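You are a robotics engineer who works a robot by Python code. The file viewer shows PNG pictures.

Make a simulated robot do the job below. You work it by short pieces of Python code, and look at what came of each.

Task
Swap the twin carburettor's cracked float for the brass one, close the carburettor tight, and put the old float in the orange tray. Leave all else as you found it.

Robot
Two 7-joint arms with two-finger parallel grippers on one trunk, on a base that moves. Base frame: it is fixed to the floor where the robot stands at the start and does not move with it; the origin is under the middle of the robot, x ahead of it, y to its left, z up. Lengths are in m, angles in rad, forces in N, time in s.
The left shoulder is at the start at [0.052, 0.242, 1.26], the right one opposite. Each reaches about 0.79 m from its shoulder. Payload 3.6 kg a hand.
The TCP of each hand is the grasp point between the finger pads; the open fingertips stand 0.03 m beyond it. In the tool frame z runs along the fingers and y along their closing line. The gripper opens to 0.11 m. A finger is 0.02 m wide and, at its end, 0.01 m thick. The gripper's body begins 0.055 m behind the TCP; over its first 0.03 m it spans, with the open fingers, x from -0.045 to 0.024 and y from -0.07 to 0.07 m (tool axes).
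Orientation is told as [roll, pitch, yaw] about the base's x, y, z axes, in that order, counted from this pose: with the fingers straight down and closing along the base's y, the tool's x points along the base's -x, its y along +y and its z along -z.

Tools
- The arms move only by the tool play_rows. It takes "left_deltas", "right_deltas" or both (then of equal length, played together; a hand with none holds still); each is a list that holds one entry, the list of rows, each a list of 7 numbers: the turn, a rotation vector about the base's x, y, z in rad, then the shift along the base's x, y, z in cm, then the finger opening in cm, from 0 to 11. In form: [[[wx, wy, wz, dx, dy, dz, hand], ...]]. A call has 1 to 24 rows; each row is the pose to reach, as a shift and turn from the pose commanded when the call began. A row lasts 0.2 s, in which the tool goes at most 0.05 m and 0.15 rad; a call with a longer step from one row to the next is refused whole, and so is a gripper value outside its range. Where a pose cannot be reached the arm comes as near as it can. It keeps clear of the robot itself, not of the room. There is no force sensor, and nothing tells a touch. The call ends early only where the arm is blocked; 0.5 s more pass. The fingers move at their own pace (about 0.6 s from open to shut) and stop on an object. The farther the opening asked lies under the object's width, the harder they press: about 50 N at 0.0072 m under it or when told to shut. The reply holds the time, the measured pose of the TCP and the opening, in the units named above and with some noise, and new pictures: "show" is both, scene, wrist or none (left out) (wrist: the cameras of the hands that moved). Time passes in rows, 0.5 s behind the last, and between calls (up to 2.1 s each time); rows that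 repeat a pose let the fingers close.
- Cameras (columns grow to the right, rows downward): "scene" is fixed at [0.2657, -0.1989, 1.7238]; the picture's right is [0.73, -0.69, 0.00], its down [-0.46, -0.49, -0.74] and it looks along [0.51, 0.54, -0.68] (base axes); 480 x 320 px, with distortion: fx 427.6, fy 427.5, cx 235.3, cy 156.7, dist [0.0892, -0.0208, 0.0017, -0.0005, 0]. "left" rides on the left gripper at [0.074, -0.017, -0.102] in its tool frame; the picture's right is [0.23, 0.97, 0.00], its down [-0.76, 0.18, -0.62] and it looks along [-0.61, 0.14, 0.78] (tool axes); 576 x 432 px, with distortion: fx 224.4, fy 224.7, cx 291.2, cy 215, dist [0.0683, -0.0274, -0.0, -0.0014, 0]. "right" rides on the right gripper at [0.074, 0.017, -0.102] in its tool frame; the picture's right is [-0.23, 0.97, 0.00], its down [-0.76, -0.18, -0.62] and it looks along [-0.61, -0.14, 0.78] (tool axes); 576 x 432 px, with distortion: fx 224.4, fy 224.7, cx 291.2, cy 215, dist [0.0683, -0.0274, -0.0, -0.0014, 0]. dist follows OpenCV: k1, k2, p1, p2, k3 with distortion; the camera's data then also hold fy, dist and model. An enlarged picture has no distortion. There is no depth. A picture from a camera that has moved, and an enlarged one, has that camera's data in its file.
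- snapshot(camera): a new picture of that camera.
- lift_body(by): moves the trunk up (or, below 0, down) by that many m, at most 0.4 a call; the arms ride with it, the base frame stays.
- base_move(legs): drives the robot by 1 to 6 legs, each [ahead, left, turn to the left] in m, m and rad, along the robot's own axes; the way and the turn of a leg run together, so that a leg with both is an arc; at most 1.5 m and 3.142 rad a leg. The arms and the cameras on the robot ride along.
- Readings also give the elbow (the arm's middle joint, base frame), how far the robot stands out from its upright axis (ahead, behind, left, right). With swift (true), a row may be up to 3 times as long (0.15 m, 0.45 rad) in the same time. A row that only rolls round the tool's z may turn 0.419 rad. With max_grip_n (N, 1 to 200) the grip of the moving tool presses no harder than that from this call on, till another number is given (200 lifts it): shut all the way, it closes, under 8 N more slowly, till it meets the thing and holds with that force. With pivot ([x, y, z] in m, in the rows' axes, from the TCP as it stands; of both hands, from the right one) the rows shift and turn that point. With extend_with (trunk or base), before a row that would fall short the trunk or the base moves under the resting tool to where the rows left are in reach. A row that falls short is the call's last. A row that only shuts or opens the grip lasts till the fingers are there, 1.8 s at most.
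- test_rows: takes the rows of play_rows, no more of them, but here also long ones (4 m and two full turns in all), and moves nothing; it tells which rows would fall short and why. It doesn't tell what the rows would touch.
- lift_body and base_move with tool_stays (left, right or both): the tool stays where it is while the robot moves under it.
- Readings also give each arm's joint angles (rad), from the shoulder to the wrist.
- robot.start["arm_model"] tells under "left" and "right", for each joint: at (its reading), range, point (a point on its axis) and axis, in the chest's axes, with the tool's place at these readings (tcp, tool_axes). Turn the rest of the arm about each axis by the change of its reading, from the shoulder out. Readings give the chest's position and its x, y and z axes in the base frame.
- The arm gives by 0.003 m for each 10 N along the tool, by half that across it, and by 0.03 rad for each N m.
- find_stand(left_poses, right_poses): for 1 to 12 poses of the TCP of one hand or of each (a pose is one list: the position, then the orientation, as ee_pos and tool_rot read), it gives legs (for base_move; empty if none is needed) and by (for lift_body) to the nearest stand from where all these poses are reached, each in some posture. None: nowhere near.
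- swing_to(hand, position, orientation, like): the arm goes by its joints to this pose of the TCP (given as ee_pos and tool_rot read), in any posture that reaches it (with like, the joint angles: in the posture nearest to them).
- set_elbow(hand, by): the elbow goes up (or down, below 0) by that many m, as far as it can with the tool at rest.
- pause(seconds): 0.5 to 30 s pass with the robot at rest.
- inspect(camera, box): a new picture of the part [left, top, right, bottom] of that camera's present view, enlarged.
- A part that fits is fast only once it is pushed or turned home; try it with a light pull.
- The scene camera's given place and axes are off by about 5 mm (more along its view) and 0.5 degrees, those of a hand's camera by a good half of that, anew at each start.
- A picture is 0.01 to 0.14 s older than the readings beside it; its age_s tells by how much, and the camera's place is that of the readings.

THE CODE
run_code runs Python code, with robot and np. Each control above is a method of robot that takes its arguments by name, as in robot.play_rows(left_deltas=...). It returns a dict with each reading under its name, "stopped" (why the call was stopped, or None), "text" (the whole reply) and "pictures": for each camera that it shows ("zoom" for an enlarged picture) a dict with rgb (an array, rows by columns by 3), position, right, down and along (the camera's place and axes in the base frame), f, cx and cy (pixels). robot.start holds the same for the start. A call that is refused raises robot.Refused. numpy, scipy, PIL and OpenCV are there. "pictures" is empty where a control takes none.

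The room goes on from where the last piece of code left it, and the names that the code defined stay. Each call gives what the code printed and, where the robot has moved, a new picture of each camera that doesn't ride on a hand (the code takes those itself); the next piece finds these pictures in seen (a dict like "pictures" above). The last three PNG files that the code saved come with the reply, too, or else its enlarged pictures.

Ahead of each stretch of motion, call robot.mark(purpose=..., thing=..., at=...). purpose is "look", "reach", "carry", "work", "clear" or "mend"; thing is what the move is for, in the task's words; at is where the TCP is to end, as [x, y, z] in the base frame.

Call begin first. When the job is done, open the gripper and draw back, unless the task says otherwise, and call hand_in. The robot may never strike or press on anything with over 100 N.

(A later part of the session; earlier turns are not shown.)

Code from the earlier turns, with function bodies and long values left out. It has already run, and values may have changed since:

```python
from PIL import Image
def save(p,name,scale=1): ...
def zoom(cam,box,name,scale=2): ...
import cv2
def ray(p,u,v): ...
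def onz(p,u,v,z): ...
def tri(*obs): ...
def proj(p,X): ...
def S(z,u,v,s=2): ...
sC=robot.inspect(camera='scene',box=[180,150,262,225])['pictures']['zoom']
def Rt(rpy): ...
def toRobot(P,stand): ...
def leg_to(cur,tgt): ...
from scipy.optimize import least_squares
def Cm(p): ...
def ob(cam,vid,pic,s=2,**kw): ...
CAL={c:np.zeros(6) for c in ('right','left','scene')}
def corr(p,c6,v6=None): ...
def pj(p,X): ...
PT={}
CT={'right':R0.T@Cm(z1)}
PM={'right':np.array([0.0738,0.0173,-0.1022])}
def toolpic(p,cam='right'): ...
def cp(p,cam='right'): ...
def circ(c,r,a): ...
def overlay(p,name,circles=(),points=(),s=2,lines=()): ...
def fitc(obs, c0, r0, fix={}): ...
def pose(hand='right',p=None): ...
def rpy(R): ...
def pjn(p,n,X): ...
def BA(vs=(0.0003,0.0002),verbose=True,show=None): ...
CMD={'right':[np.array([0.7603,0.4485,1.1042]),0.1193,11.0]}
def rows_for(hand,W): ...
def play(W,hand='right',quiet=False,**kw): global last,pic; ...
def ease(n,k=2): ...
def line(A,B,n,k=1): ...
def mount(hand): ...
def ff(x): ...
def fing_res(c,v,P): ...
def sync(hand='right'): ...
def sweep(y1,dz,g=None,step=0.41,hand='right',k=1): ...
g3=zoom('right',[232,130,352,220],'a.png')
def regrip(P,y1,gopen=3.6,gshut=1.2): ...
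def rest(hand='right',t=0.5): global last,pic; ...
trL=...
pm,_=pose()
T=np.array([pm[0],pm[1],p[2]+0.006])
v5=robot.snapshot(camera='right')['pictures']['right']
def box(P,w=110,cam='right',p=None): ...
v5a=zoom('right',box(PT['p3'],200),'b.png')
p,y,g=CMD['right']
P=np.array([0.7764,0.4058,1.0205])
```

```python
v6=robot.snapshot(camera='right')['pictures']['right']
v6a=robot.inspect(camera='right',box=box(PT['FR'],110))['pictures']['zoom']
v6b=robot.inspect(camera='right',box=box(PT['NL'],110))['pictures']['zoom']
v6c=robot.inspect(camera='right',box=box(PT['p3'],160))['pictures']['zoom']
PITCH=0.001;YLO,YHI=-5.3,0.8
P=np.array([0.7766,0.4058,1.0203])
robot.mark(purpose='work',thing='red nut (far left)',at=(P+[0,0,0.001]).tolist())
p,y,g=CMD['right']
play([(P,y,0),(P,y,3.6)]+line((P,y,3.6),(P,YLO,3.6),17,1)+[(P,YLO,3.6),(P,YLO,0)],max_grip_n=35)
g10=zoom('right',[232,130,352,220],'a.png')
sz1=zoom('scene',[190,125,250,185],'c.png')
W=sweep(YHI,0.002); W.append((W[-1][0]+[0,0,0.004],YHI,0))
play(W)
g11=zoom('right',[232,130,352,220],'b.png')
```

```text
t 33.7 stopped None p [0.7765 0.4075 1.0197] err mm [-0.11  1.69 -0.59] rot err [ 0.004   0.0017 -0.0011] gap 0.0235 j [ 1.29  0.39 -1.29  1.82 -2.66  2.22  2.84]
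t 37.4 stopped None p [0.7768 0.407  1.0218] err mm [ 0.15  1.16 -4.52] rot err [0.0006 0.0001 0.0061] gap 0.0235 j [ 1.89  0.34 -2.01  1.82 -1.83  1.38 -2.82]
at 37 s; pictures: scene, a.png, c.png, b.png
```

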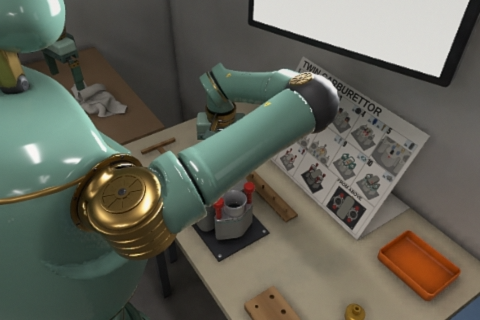

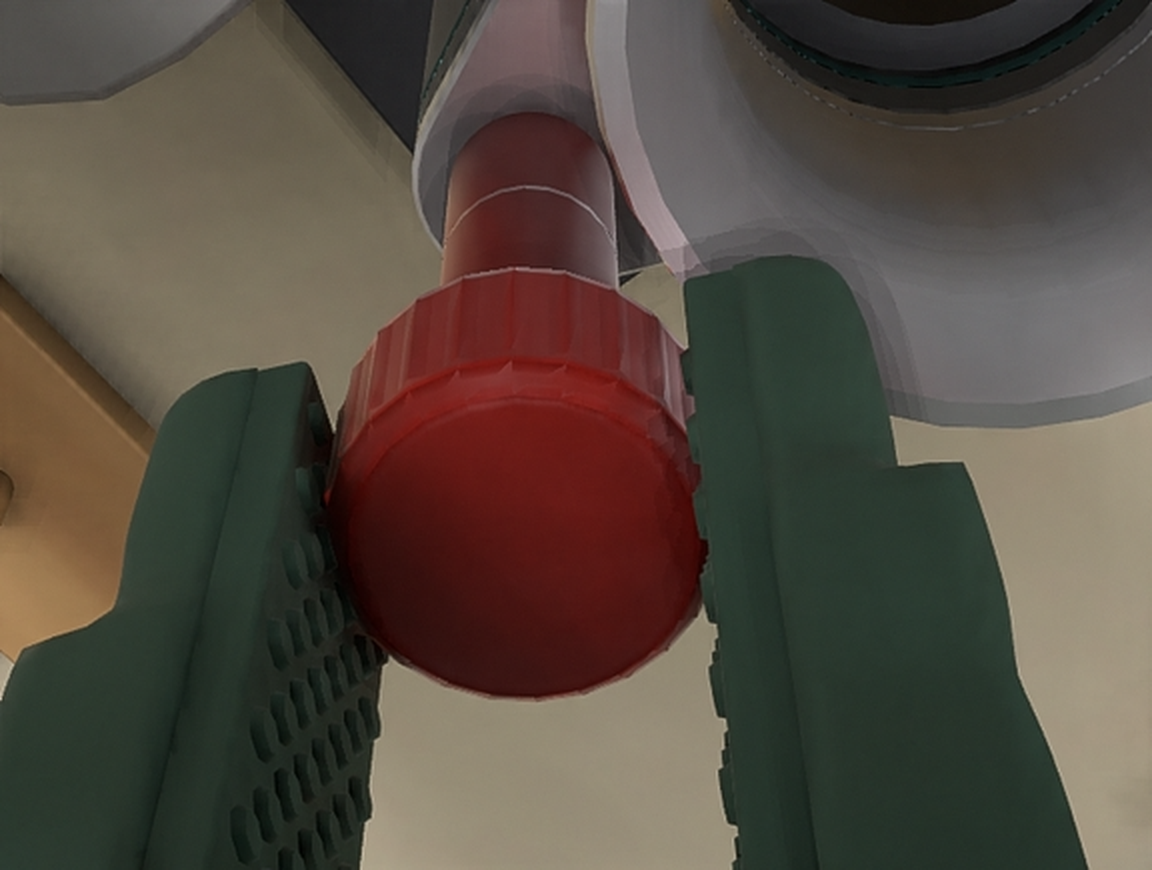

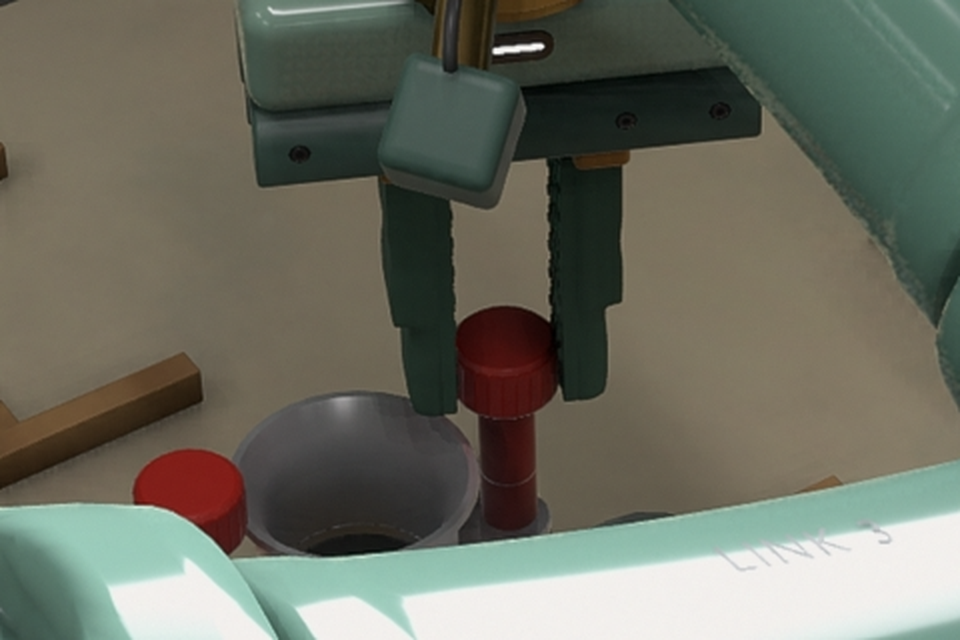

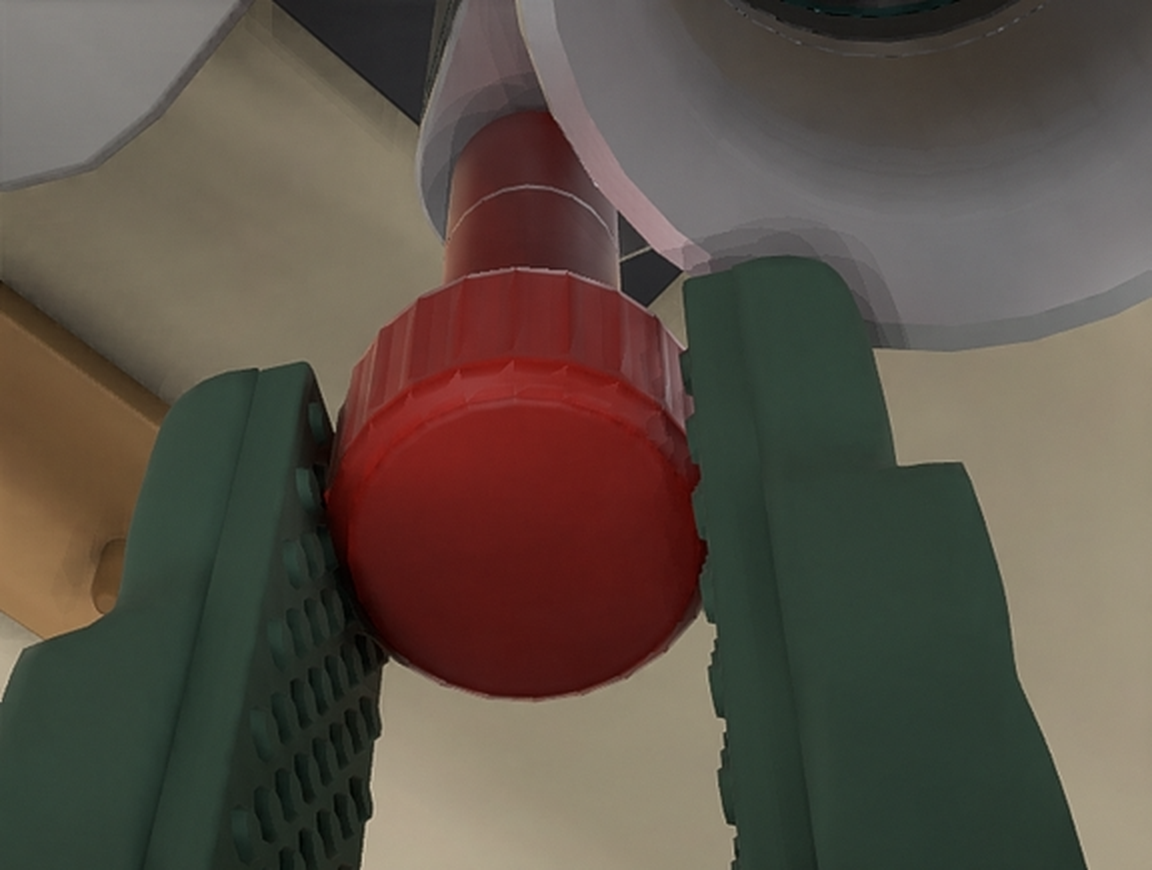

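```python
def warp_to(src,dst,s=3,crop=None):
    # resample zoom src (same fixed camera) into the frame of zoom dst
    k=src['f']/dst['f']; H,W=dst['rgb'].shape[:2]
    x0,y0,x1,y1=crop; u,v=np.meshgrid(np.arange(x0,x1,1/s),np.arange(y0,y1,1/s))
    f=lambda p,uu,vv:cv2.remap(np.asarray(p['rgb']).astype(np.uint8),uu.astype(np.float32),vv.astype(np.float32),cv2.INTER_CUBIC)
    return f(src,(u-dst['cx'])*k+src['cx'],(v-dst['cy'])*k+src['cy']),f(dst,u,v)
A,B=warp_to(sC,sz1,6,(205,140,295,280))
Image.fromarray(np.hstack([A,B])).save('a.png')
def red(im): im=im.astype(float); return (im[...,0]-im[...,1])/(im.sum(-1)+30)
for im in (A,B):
    pr=red(im)[:,270:320].mean(1); th=(pr[:30].mean()+pr[150:180].mean())/2; i=np.argmax(pr>th); print(i-1+(th-pr[i-1])/(pr[i]-pr[i-1]))
Z=cp(sz1,'scene'); print((pj(Z,PT['FL']+[0,0,0.001])-pj(Z,PT['FL']))*6)
```

```text
94.17138569248809
79.6442757580849
[[-0.3079 -9.5272]]
at 37 s; pictures: a.png
```

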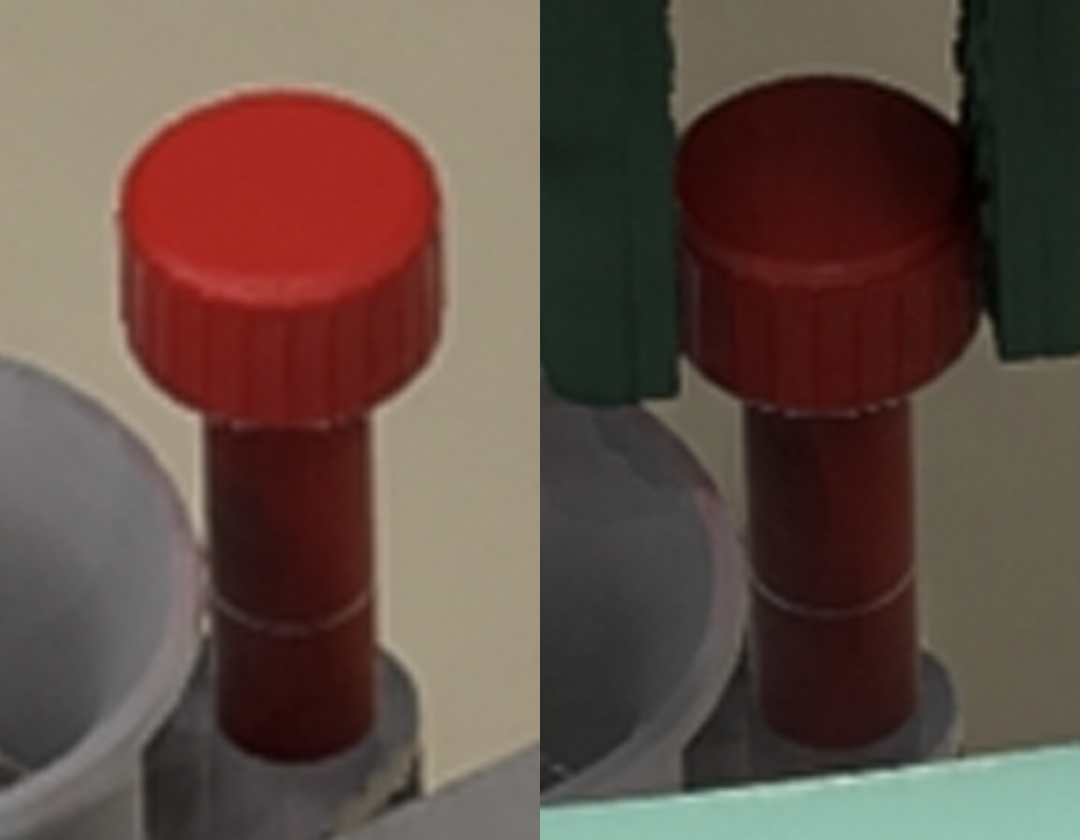

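```python
def rewind(P,y1,gopen=3.6,n=17,hold=True,**kw):
    p,y,g=CMD['right']
    W=[(P,y,gopen)]+line((P,y,gopen),(P,y1,gopen),n,1)+([(P,y1,gopen)] if hold else [])+[(P,y1,0)]
    return play(W,**kw)
def unturn(y1=None,pull=0.004):
    W=sweep(YHI if y1 is None else y1,0.0015); W.append((W[-1][0]+[0,0,pull],W[-1][1],0))
    return play(W)
P=np.array([0.7766,0.4060,1.0212])
robot.mark(purpose='work',thing='red nut (far left)',at=(P+[0,0,0.001]).tolist())
rewind(P,YLO)
sz2=robot.inspect(camera='scene',box=[190,125,250,185])['pictures']['zoom']
unturn()
g12=zoom('right',[232,130,352,220],'b.png')
def topedge(z,ref=sz1):
    A,B=warp_to(z,ref,6,(205,110,295,280)); pr=red(A)[:,270:320].mean(1); th=(pr[:30].mean()+pr[300:330].mean())/2; i=np.argmax(pr>th); return i-1+(th-pr[i-1])/(pr[i]-pr[i-1]),A
e0,A0=topedge(sC); e2,A2=topedge(sz2); print((e0-e2)/9.53)
Image.fromarray(np.hstack([A0,A2])).save('a.png')
```

```text
t 42.2 stopped None p [0.7782 0.4064 1.0235] err mm [1.62 0.37 2.28] rot err [-0.0005  0.0018 -0.002 ] gap 0.0235 j [ 1.31  0.39 -1.31  1.82 -2.63  2.2   2.86]
t 46.0 stopped None p [0.778  0.4057 1.0229] err mm [ 1.36 -0.31 -3.83] rot err [-0.0033 -0.0016  0.0058] gap 0.0235 j [ 1.91  0.34 -2.02  1.83 -1.82  1.38 -2.81]
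2.412162484642756
at 46 s; pictures: scene, b.png, a.png
```

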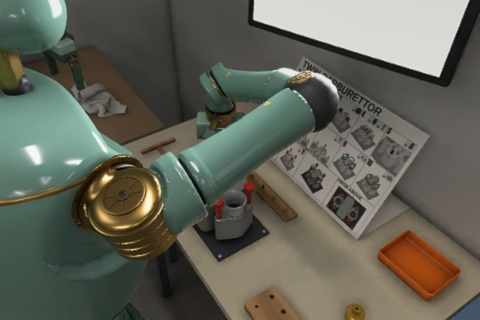

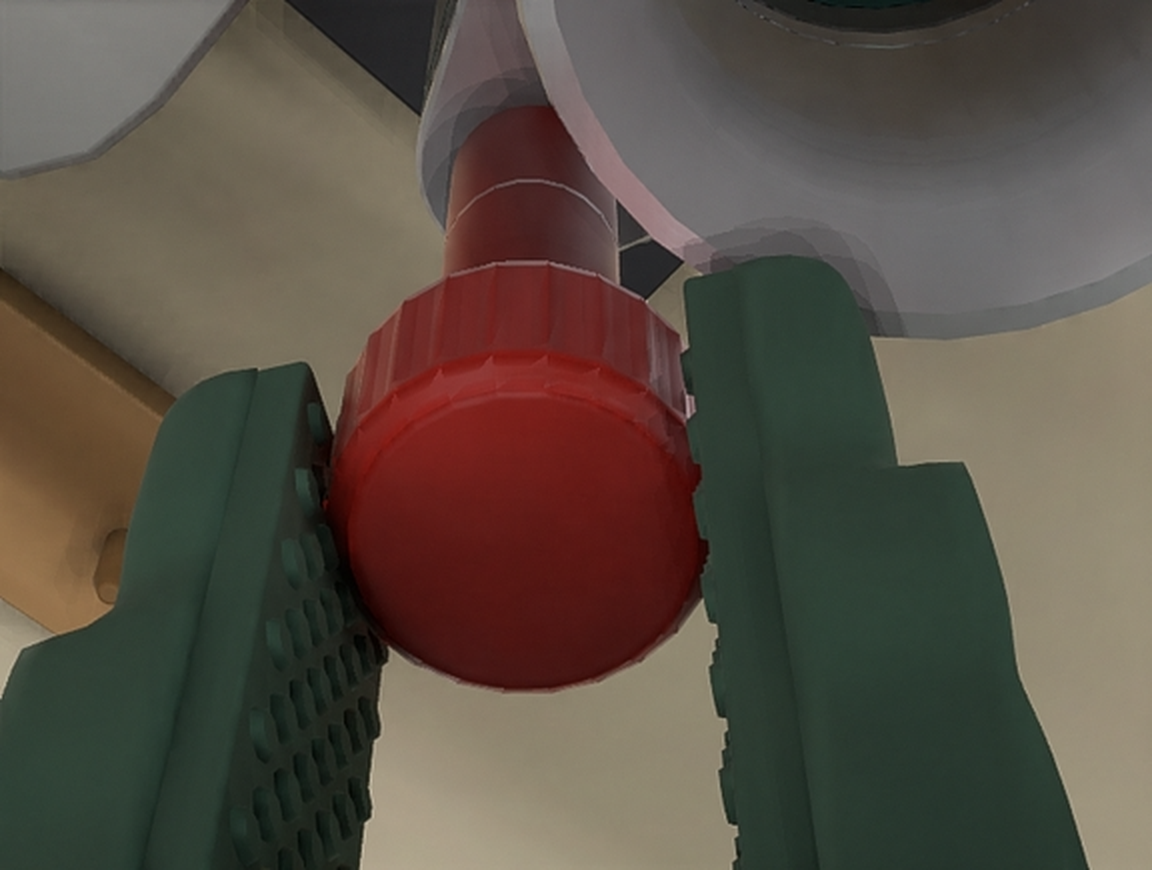

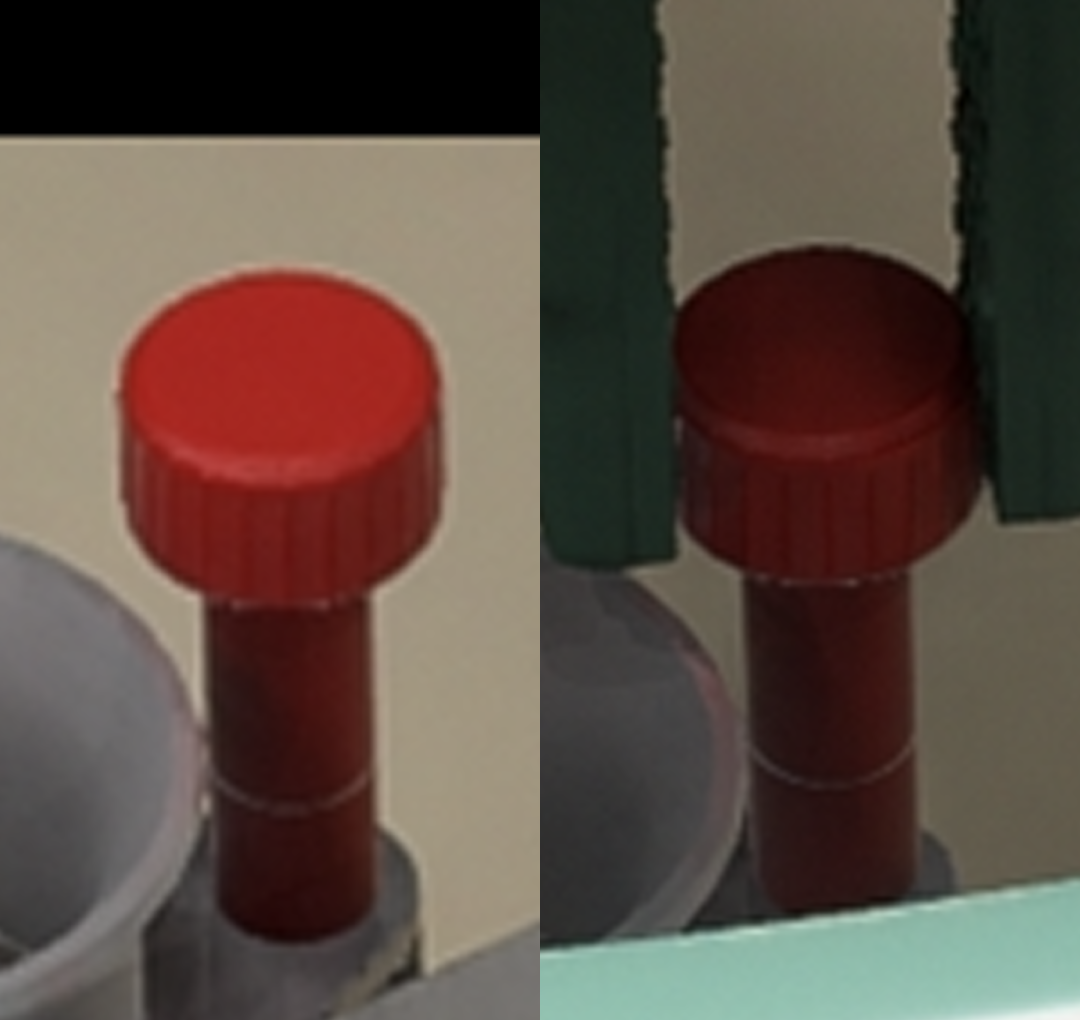

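```python
P=np.array([0.7766,0.4060,1.0217])
robot.mark(purpose='work',thing='red nut (far left)',at=(P+[0,0,0.001]).tolist())
rewind(P,YLO)
sz3=robot.inspect(camera='scene',box=[190,125,250,185])['pictures']['zoom']
g13=robot.inspect(camera='right',box=[232,130,352,220])['pictures']['zoom']
unturn()
g14=zoom('right',[232,130,352,220],'b.png')
e2,A2=topedge(sz3); print((e0-e2)/9.53)
```

```text
t 50.8 stopped None p [0.7772 0.4064 1.0238] err mm [0.57 0.38 2.14] rot err [0.0031 0.0014 0.0031] gap 0.0235 j [ 1.32  0.39 -1.32  1.82 -2.61  2.18  2.87]
t 54.5 stopped None p [0.7786 0.408  1.0286] err mm [2.   2.04 1.35] rot err [-0.0035  0.0028  0.0026] gap 0.0235 j [ 1.92  0.34 -2.02  1.82 -1.8   1.39 -2.82]
3.5361644036765187
at 55 s; pictures: scene, b.png
```

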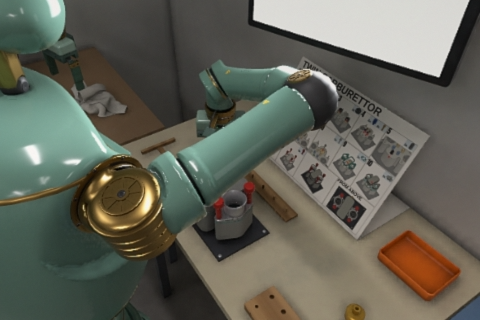

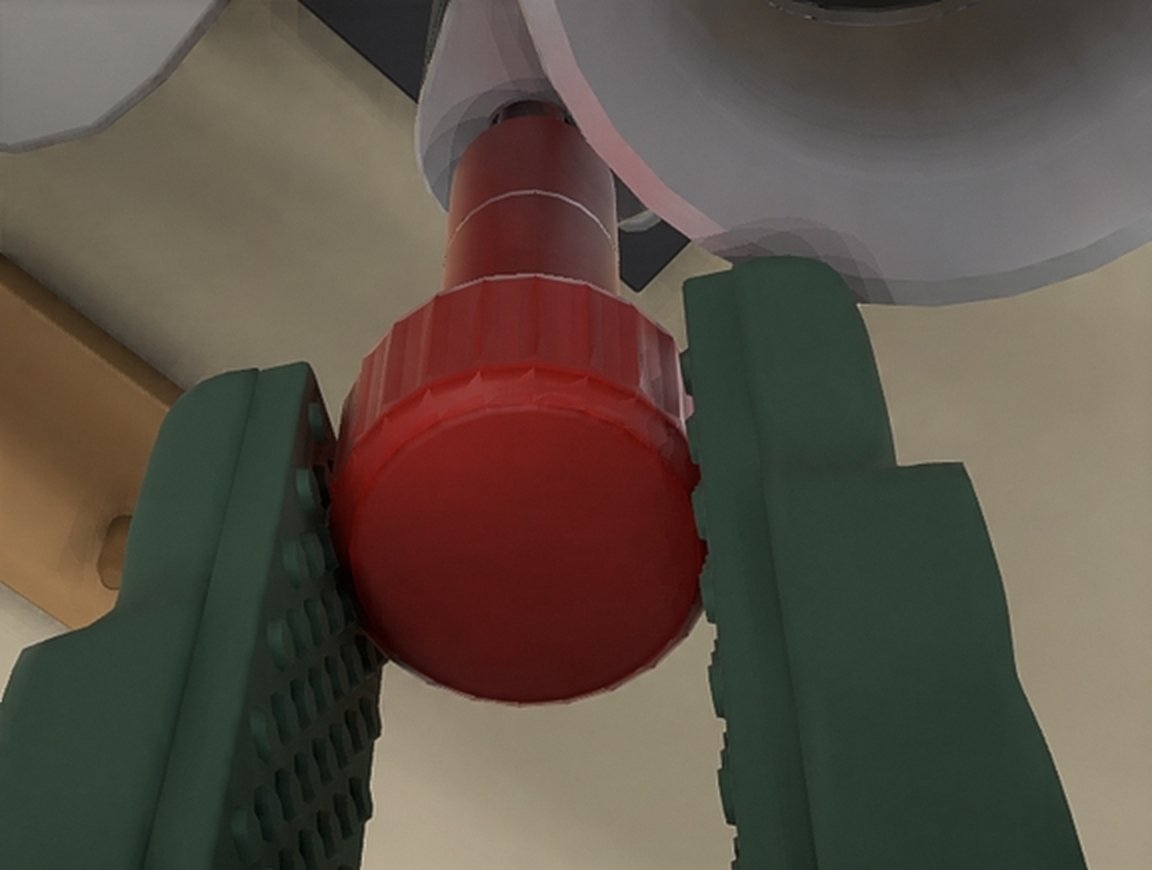

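```python
from scipy.interpolate import PchipInterpolator
def path(pts,vmax=0.03,wmax=0.14,hand='right',k=2,nmin=3):
    # smooth path through waypoints (pos,yaw,open) from the commanded pose
    P=[CMD[hand]]+list(pts); X=np.array([np.r_[p,y,g] for p,y,g in P])
    d=np.maximum(np.linalg.norm(np.diff(X[:,:3],axis=0),axis=1)/vmax,np.abs(np.diff(X[:,3]))/wmax); d=np.maximum(d,0.3)
    s=np.r_[0,np.cumsum(d)]; f=PchipInterpolator(s,X); n=max(nmin,int(np.ceil(s[-1])))
    while True:
        Y=f(np.r_[0,ease(n,k)]*s[-1]); D=np.diff(Y,axis=0)
        if np.linalg.norm(D[:,:3],axis=1).max()<=min(vmax*1.25,0.049) and np.abs(D[:,3]).max()<=wmax*1.05: break
        n+=1
    return [(y[:3],y[3],float(np.clip(y[4],0,11))) for y in Y[1:]]
def run(W,hand='right',**kw):
    while len(W)>24:
        play(W[:24],hand,quiet=True,**kw); W=W[24:]
    return play(W,hand,**kw)
def cpic(p,hand='right',dp=np.zeros(3)):
    # picture posed by the commanded tool pose instead of the noisy readings
    R=Rt([0,0,CMD[hand][1]]); q=dict(p); q['position']=CMD[hand][0]+dp+R@PM[hand]; q['right'],q['down'],q['along']=(R@CT[hand]).T
    return corr(q,CAL[hand])
print(mount('right'))
YP=-0.55
p,y,g=CMD['right']
H=np.array([*PT['p1'][:2],0.8707+0.072+0.020])
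robot.mark(purpose='carry',thing='red nut (far left)',at=[*PT['p1'][:2],0.930])
W=path([(p+[0,0,0.016],y,0),(p+[0.045,0,0.022],y-0.45,0),(H+[0,0,0.025],YP+0.1,0),(H,YP,0)],wmax=0.14)
print(len(W)); run(W+[W[-1]])
h1=zoom('right',[232,95,352,185],'a.png')
hs1=zoom('scene',[225,130,285,190],'b.png')
save(pic,'c.png',2)
```

```text
(array([[-0.2268, -0.7618, -0.6068],
       [ 0.9739, -0.1773, -0.1416],
       [ 0.0003, -0.6231,  0.7821]]), array([ 0.0728,  0.0175, -0.1031]), array([0.0007, 0.0011, 0.0008]), 20)
15
t 57.8 stopped None p [0.886  0.4038 0.9628] err mm [ 0.19 -0.83  0.1 ] rot err [-0.0034  0.0035  0.0004] gap 0.0235 j [ 1.69  0.23 -2.    1.27 -1.8   1.4  -1.87]
at 58 s; pictures: scene, a.png, b.png, c.png
```

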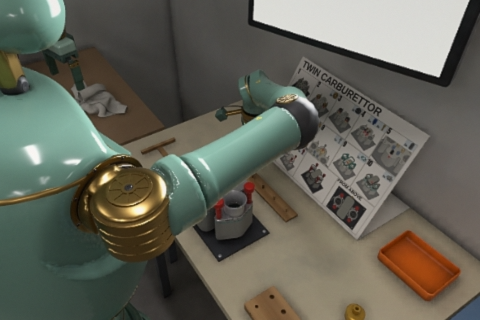

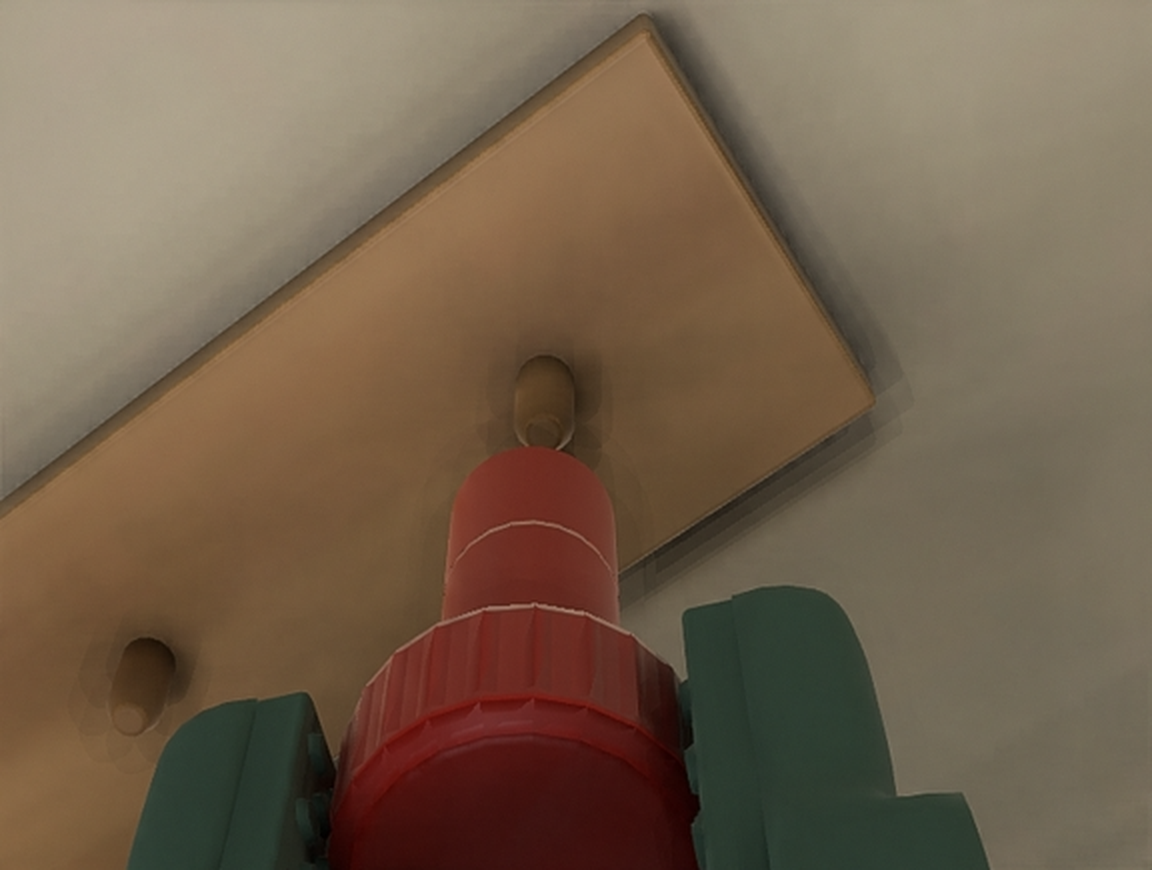

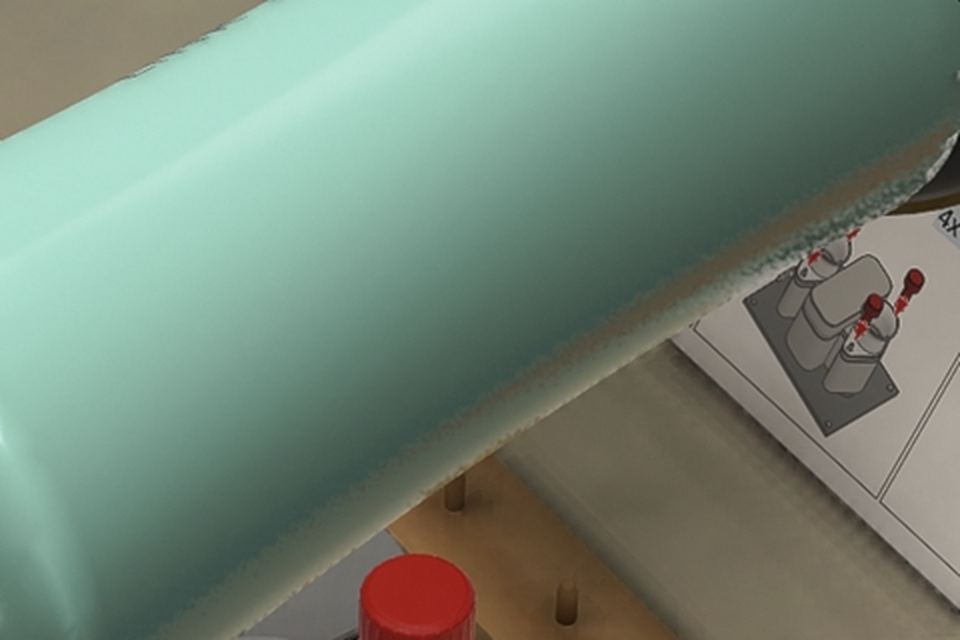

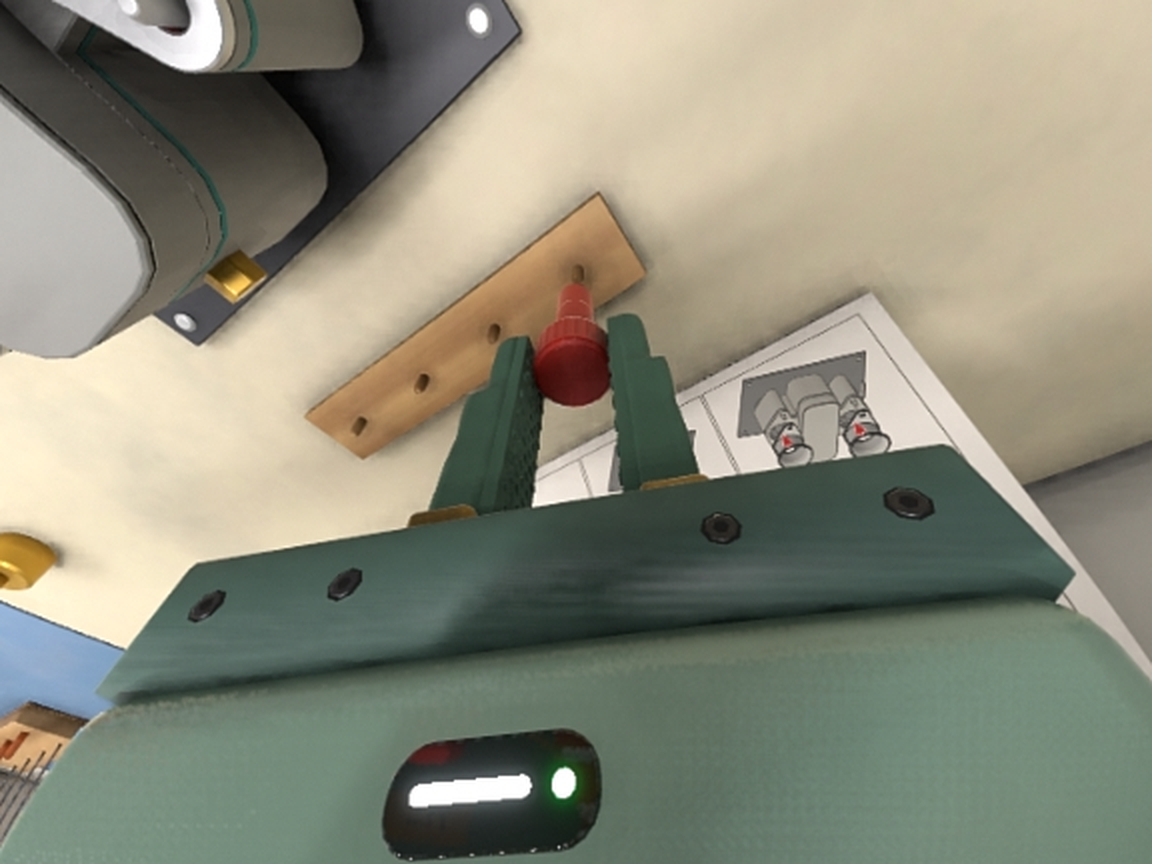

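```python
def nutfit(pc,feat,c0):
    # feat: list of (depth below top, radius, [(u,v)..]); returns top centre
    def f(x):
        return [1000*(np.linalg.norm(onz(*S(pc,u,v),x[2]-d)[:2]-x[:2])-r) for d,r,L in feat for u,v in L]
    s=least_squares(f,c0,x_scale=1e-3); return s.x,np.round(s.fun,2)
Hc=cpic(h1); c=CMD['right'][0]
nt,res=nutfit(Hc,[(0.041,0.00645,[(450,565),(533,521),(615,575),(490,529),(580,534)]),(0.056,0.00645,[(535,447),(480,465),(590,468)]),(0.014,0.0122,[(533,603),(440,622),(625,630)]),(0,0.0108,[(530,735),(400,780),(650,785)])],c-[0,0,0.016])
print('nut top - tcp',(nt-c)*1000,res)
print('peg1',onz(*S(Hc,543,431),0.8707)-c,'peg2',onz(*S(Hc,131,718),0.8707)-PT['p2'],'bfl',onz(*S(Hc,873,404),0.857)-PT['bfl'])
overlay(Hc,'a.png',[(nt-[0,0,d],r) for d,r in ((0,0.0108),(0.014,0.0122),(0.041,0.00645),(0.056,0.00645))]+[(np.r_[nt[:2],0.857],0.0028),(np.r_[nt[:2],0.8707],0.0015)])
st1=zoom('right',[30,0,150,60],'b.png')
```

```text
nut top - tcp [ -2.655    1.9686 -10.7096] [ 0.24 -0.04  0.17  0.06  0.07 -0.25 -0.13 -0.07  0.22  0.11  0.11  0.03
 -0.2  -0.19]
peg1 [-0.0009  0.001  -0.092 ] peg2 [-0.0011  0.0014  0.    ] bfl [-0.0011  0.0002 -0.    ]
at 58 s; pictures: a.png, b.png
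```

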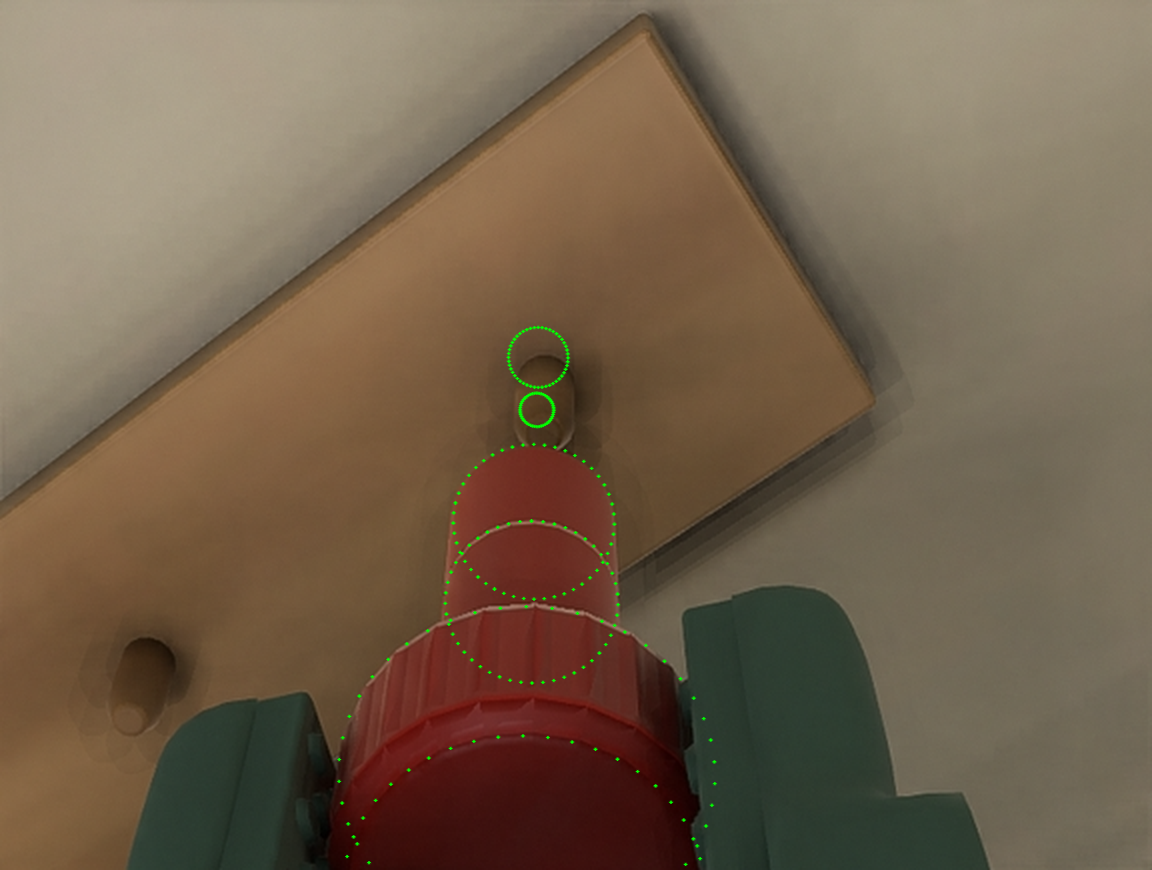

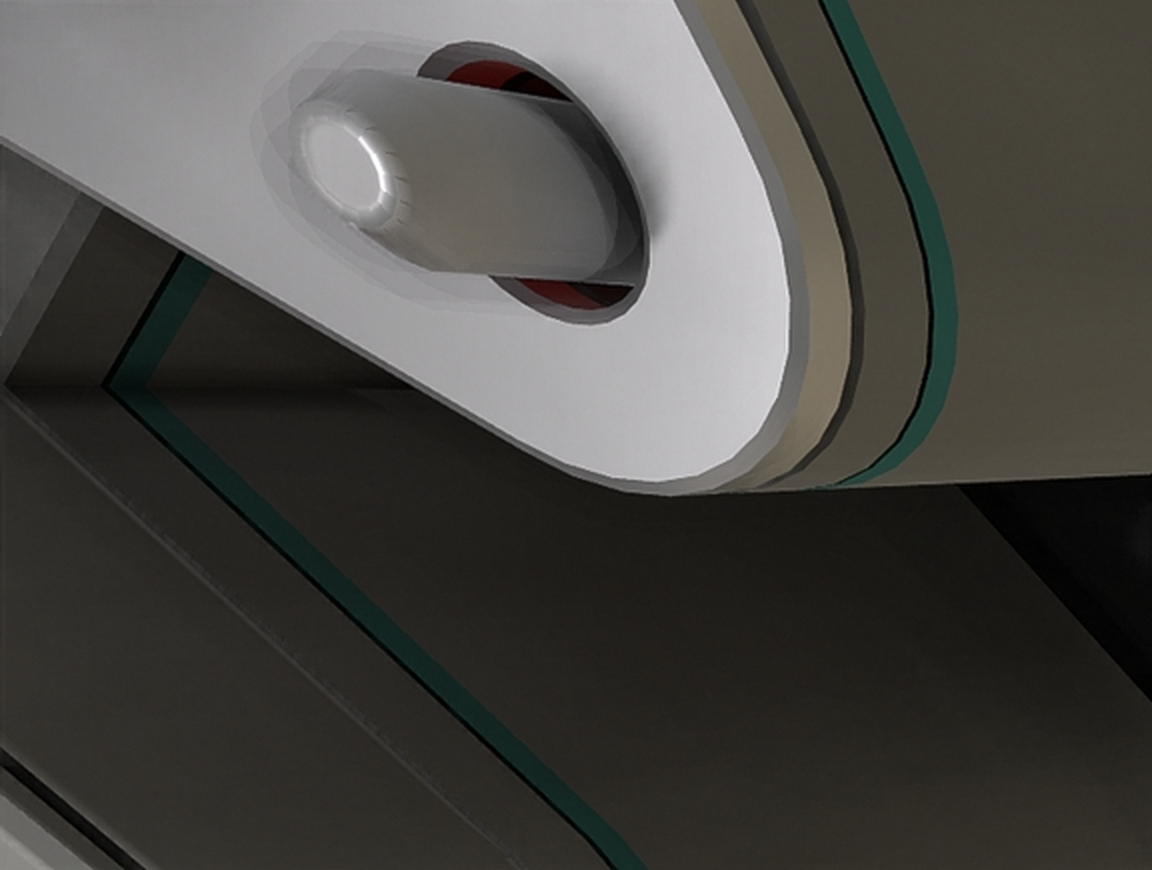

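```python
feat=[(0.041,0.00645,[(450,565),(533,521),(615,575),(490,529),(580,534)]),(0.056,0.00645,[(535,447),(480,465),(590,468)]),(0.014,0.0122,[(533,603),(440,622),(625,630)]),(0,0.0108,[(530,735),(400,780),(650,785)])]
yaw=CMD['right'][1]; fw=np.array([np.cos(yaw),np.sin(yaw),0]); lf=np.array([-np.sin(yaw),np.cos(yaw),0])
for off in (0,-0.001,-0.002):
  print('forward offset',off)
  for d,r,L in feat:
    s=least_squares(lambda x:[1000*(np.linalg.norm(onz(*S(Hc,u,v),c[2]+x[0])[:2]-(c+off*fw+x[1]*lf)[:2])-r) for u,v in L],[-0.016-d,0],x_scale=1e-3)
    print(d,np.round(s.x*1000,2),'top at',round((s.x[0]+d)*1000,2),np.round(s.fun,2))
G14=cpic(g14)
for z in (-0.014,-0.015,-0.016,-0.017):
    x,res=fitc([(G14,[(352,545),(525,407),(530,697),(410,445),(645,447),(400,645),(660,650)])],[c[0],c[1],c[2]+z],0.0108,fix={2:c[2]+z}); print(z,(x[:3]-c)@fw,(x[:3]-c)@lf,x[3],res)
```

```text
forward offset 0
0.041 [-60.28  -0.6 ] top at -19.28 [ 0.41 -0.19  0.37 -0.02  0.01]
0.056 [-75.31  -0.55] top at -19.31 [-0.12  0.09  0.09]
0.014 [-32.64  -0.59] top at -18.64 [-0.01  0.    0.  ]
0 [-17.12  -0.59] top at -17.12 [ 0.04 -0.03 -0.03]
forward offset -0.001
0.041 [-57.74  -0.34] top at -16.74 [ 0.34 -0.17  0.31 -0.02  0.01]
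0.056 [-72.53  -0.28] top at -16.53 [-0.1   0.07  0.07]
0.014 [-30.34  -0.33] top at -16.34 [ 0.01 -0.01 -0.01]
0 [-15.1   -0.32] top at -15.1 [ 0.07 -0.06 -0.06]
forward offset -0.002
0.041 [-55.2   -0.07] top at -14.2 [ 0.28 -0.15  0.24 -0.02  0.01]
0.056 [-69.75  -0.01] top at -13.75 [-0.08  0.06  0.05]
0.014 [-28.04  -0.06] top at -14.04 [ 0.03 -0.02 -0.02]
0 [-13.08  -0.05] top at -13.08 [ 0.11 -0.08 -0.08]
-0.014 -0.001764246922393979 0.00013053411742408808 0.010535026996880708 [ 0.28 -0.1  -0.12 -0.02 -0.03 -0.18  0.18]
-0.015 -0.0011615775006336988 -2.9437180543009053e-05 0.010627449962494482 [ 0.28 -0.1  -0.13 -0.02 -0.03 -0.18  0.19]
-0.016 -0.000558908074287877 -0.00018940847815256717 0.010719872928522898 [ 0.28 -0.1  -0.13 -0.02 -0.04 -0.18  0.19]
-0.017 4.376135694941485e-05 -0.00034937977295366264 0.010812295895302847 [ 0.28 -0.1  -0.13 -0.03 -0.04 -0.18  0.19]
at 58 s; pictures: none, as the robot has not moved
```

```python
DPEG=-0.0005*fw+0.0006*lf
T=np.r_[(c+DPEG)[:2],0.9365]
robot.mark(purpose='carry',thing='red nut (far left)',at=[*T[:2],0.930])
play(path([(np.r_[T[:2],0.950],YP,0),(T,YP,0)],vmax=0.008,k=1))
h2=zoom('right',[232,95,352,185],'a.png')
```

```text
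t 59.0 stopped None p [0.8868 0.4059 0.9374] err mm [1.06 0.43 0.92] rot err [-0.0038  0.002   0.0032] gap 0.0235 j [ 1.64  0.21 -2.01  1.22 -1.81  1.36 -1.87]
at 59 s; pictures: scene, a.png
```

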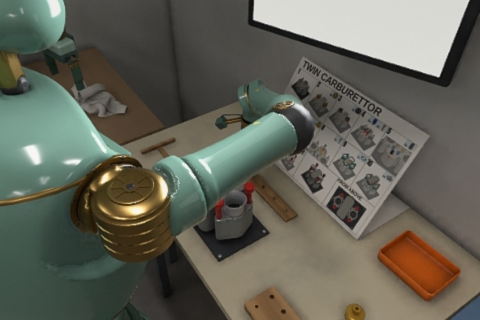

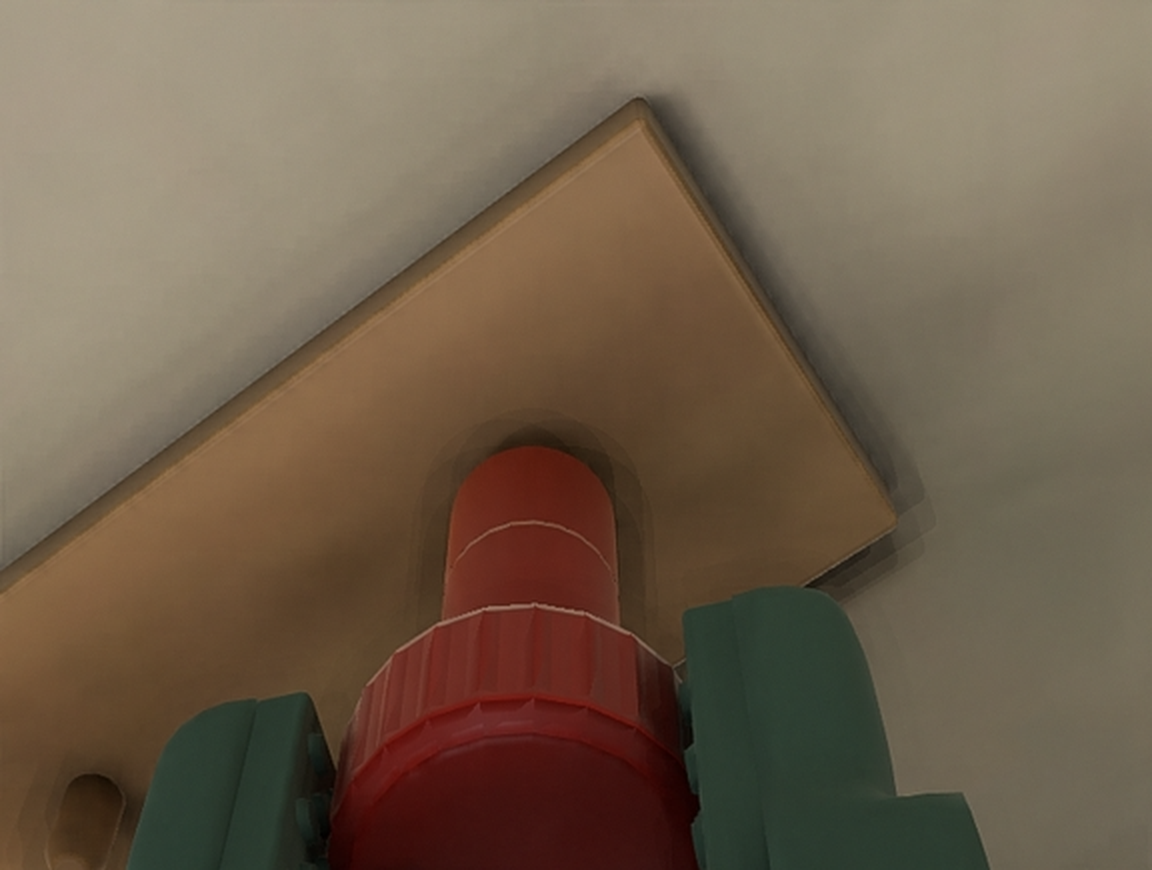

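```python
PEGPOSE={}
T2=np.r_[T[:2],0.930]; PEGPOSE['FL']=T2.copy()
play([(T2+[0,0,0.002],YP,0),(T2,YP,0),(T2,YP,0),(T2,YP,3.8)])
h3=zoom('right',[232,95,352,215],'a.png')
def test(W,hand='right'):
    if len(W)>24: W=[W[i] for i in np.unique(np.linspace(0,len(W)-1,24).round().astype(int))]
    return robot.test_rows(**{hand+'_deltas':[rows_for(hand,W)]})['text']
for k in ('NL','FR','NR'):
  N=PT[k]+[0,0,0.016]
  for lo,hi in ((-5.5,1.0),(-5.6,1.1),(-5.7,1.2),(-5.8,1.3)):
    W=[(N+[0,0,.03],-2.5,3.6)]+[(N,y,3.6) for y in np.linspace(-3,lo,6)]+[(N,y,3.6) for y in np.linspace(lo,hi,12)[1:]]
    print(k,lo,hi,test(W)[:150])
```

```text
t 60.1 stopped None p [0.8868 0.4073 0.9317] err mm [1.09 1.88 1.66] rot err [-0.0018 -0.0004  0.0033] gap 0.0383 j [ 1.63  0.21 -2.01  1.22 -1.82  1.35 -1.87]
NL -5.5 1.0 right hand would fall short: row 7 (row 7: joint 5, 7 at its end (1 is at the shoulder); short by 0.002 m and 0.122 rad; another posture of the arm re
NL -5.6 1.1 right hand would fall short: row 7, 8 (row 7: joint 5, 7 at its end (1 is at the shoulder); short by 0.001 m and 0.227 rad; another posture of the arm
NL -5.7 1.2 right hand would fall short: row 7, 8 (row 7: joint 5, 7 at its end (1 is at the shoulder); short by 0.001 m and 0.332 rad; another posture of the arm
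NL -5.8 1.3 right hand would fall short: row 7, 8 (row 7: joint 5, 7 at its end (1 is at the shoulder); short by 0.002 m and 0.419 rad; another posture of the arm
FR -5.5 1.0 every row is in reach
FR -5.6 1.1 right hand would fall short: row 18 (row 18: joint 3, 7 at its end (1 is at the shoulder); short by 0.0 m and 0.087 rad; another posture of the arm re
FR -5.7 1.2 right hand would fall short: row 18 (row 18: joint 7 at its end (1 is at the shoulder); short by 0.001 m and 0.192 rad; another posture of the arm rea
FR -5.8 1.3 right hand would fall short: row 18 (row 18: joint 7 at its end (1 is at the shoulder); short by 0.001 m and 0.279 rad; another posture of the arm rea
NR -5.5 1.0 every row is in reach
NR -5.6 1.1 right hand would fall short: row 7 (row 7: joint 5, 7 at its end (1 is at the shoulder); short by 0.001 m and 0.105 rad; another posture of the arm re
NR -5.7 1.2 right hand would fall short: row 7, 8 (row 7: joint 5, 7 at its end (1 is at the shoulder); short by 0.001 m and 0.209 rad; another posture of the arm
NR -5.8 1.3 right hand would fall short: row 7, 8 (row 7: joint 5, 7 at its end (1 is at the shoulder); short by 0.002 m and 0.297 rad; another posture of the arm
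at 60 s; pictures: scene, a.png
```

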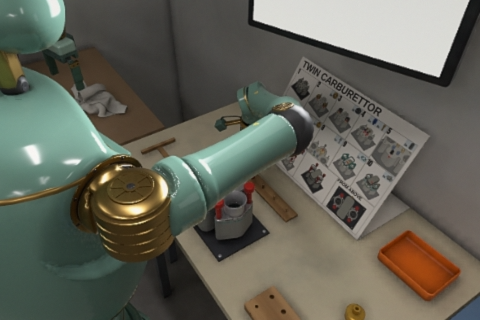

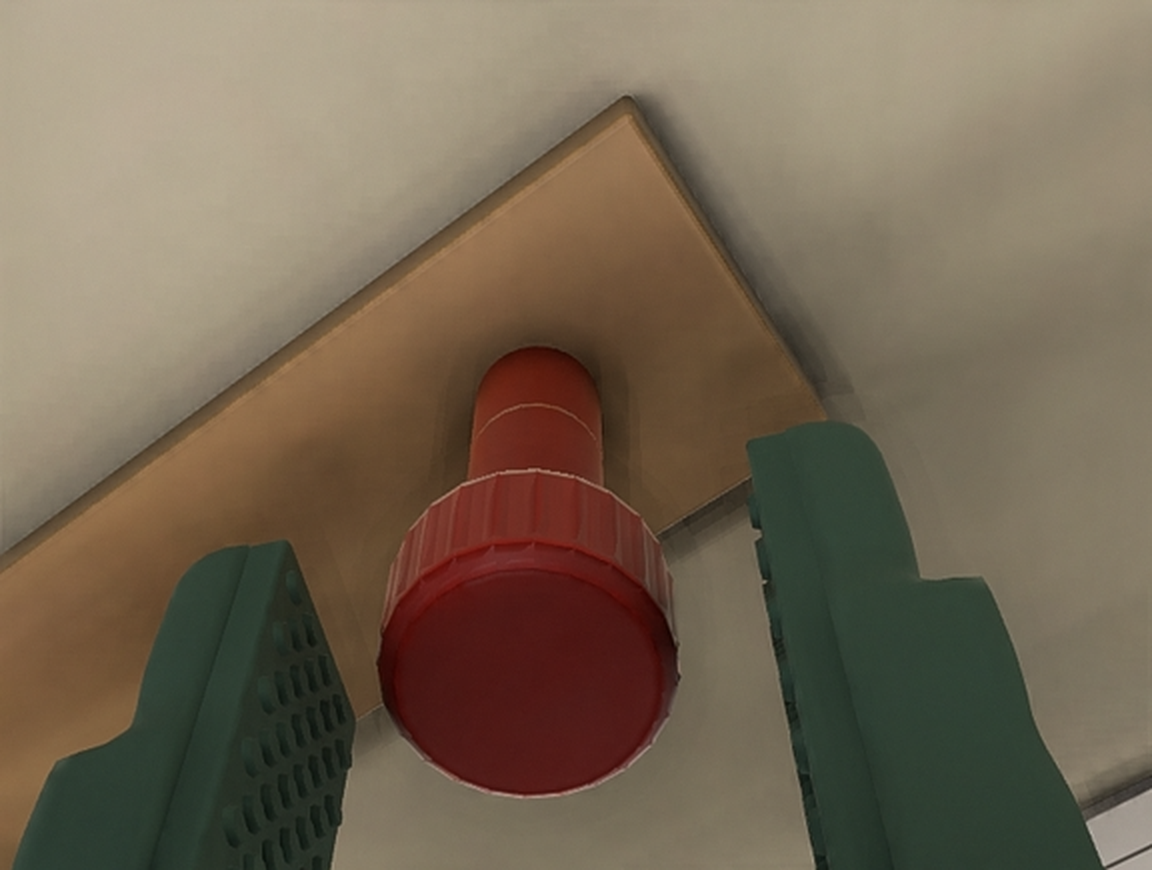

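```python
RANGE={'FL':(-5.4,0.9),'NL':(-5.27,1.15),'FR':(-5.5,0.93),'NR':(-5.37,1.07)}
NAME={'FL':'red nut (far left)','NL':'red nut (near left)','FR':'red nut (far right)','NR':'red nut (near right)'}
def peg_to_nut(k):
    lo,hi=RANGE[k]; p,y,g=CMD['right']; N=PT[k]+[0,0,0.016]
    robot.mark(purpose='reach',thing=NAME[k],at=N.tolist())
    d=N-p; d[2]=0; u=d/np.linalg.norm(d)
    W=path([(p+[0,0,0.03],y-0.05,3.8),(np.r_[(p+0.035*u)[:2],1.035],y-1.3,3.8),(np.r_[(N-0.4*(d-0.035*u))[:2],1.05],(y-1.3)*0.4+lo*0.6-0.2,3.8),(N+[0,0,0.024],lo+0.25,3.8),(N,lo,3.6)],vmax=0.035,wmax=0.40,k=1)
    print(len(W),test(W))
    return W+[W[-1],(N,lo,0)]
W=peg_to_nut('NL')
for w in W: print(np.round(w[0],3),round(w[1],2))
```

```text
16 every row is in reach
[0.886 0.405 0.946] -0.56
[0.885 0.406 0.972] -0.67
[0.877 0.406 0.998] -0.96
[0.866 0.407 1.02 ] -1.36
[0.854 0.408 1.034] -1.76
[0.842 0.409 1.038] -2.1
[0.83  0.409 1.042] -2.44
[0.818 0.41  1.045] -2.78
[0.804 0.411 1.047] -3.11
[0.789 0.412 1.049] -3.45
[0.773 0.414 1.05 ] -3.78
[0.755 0.415 1.05 ] -4.12
[0.728 0.417 1.049] -4.46
[0.701 0.419 1.046] -4.8
[0.693 0.419 1.036] -5.12
[0.693 0.419 1.018] -5.27
[0.693 0.419 1.018] -5.27
[0.693 0.419 1.018] -5.27
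at 60 s; pictures: scene
```

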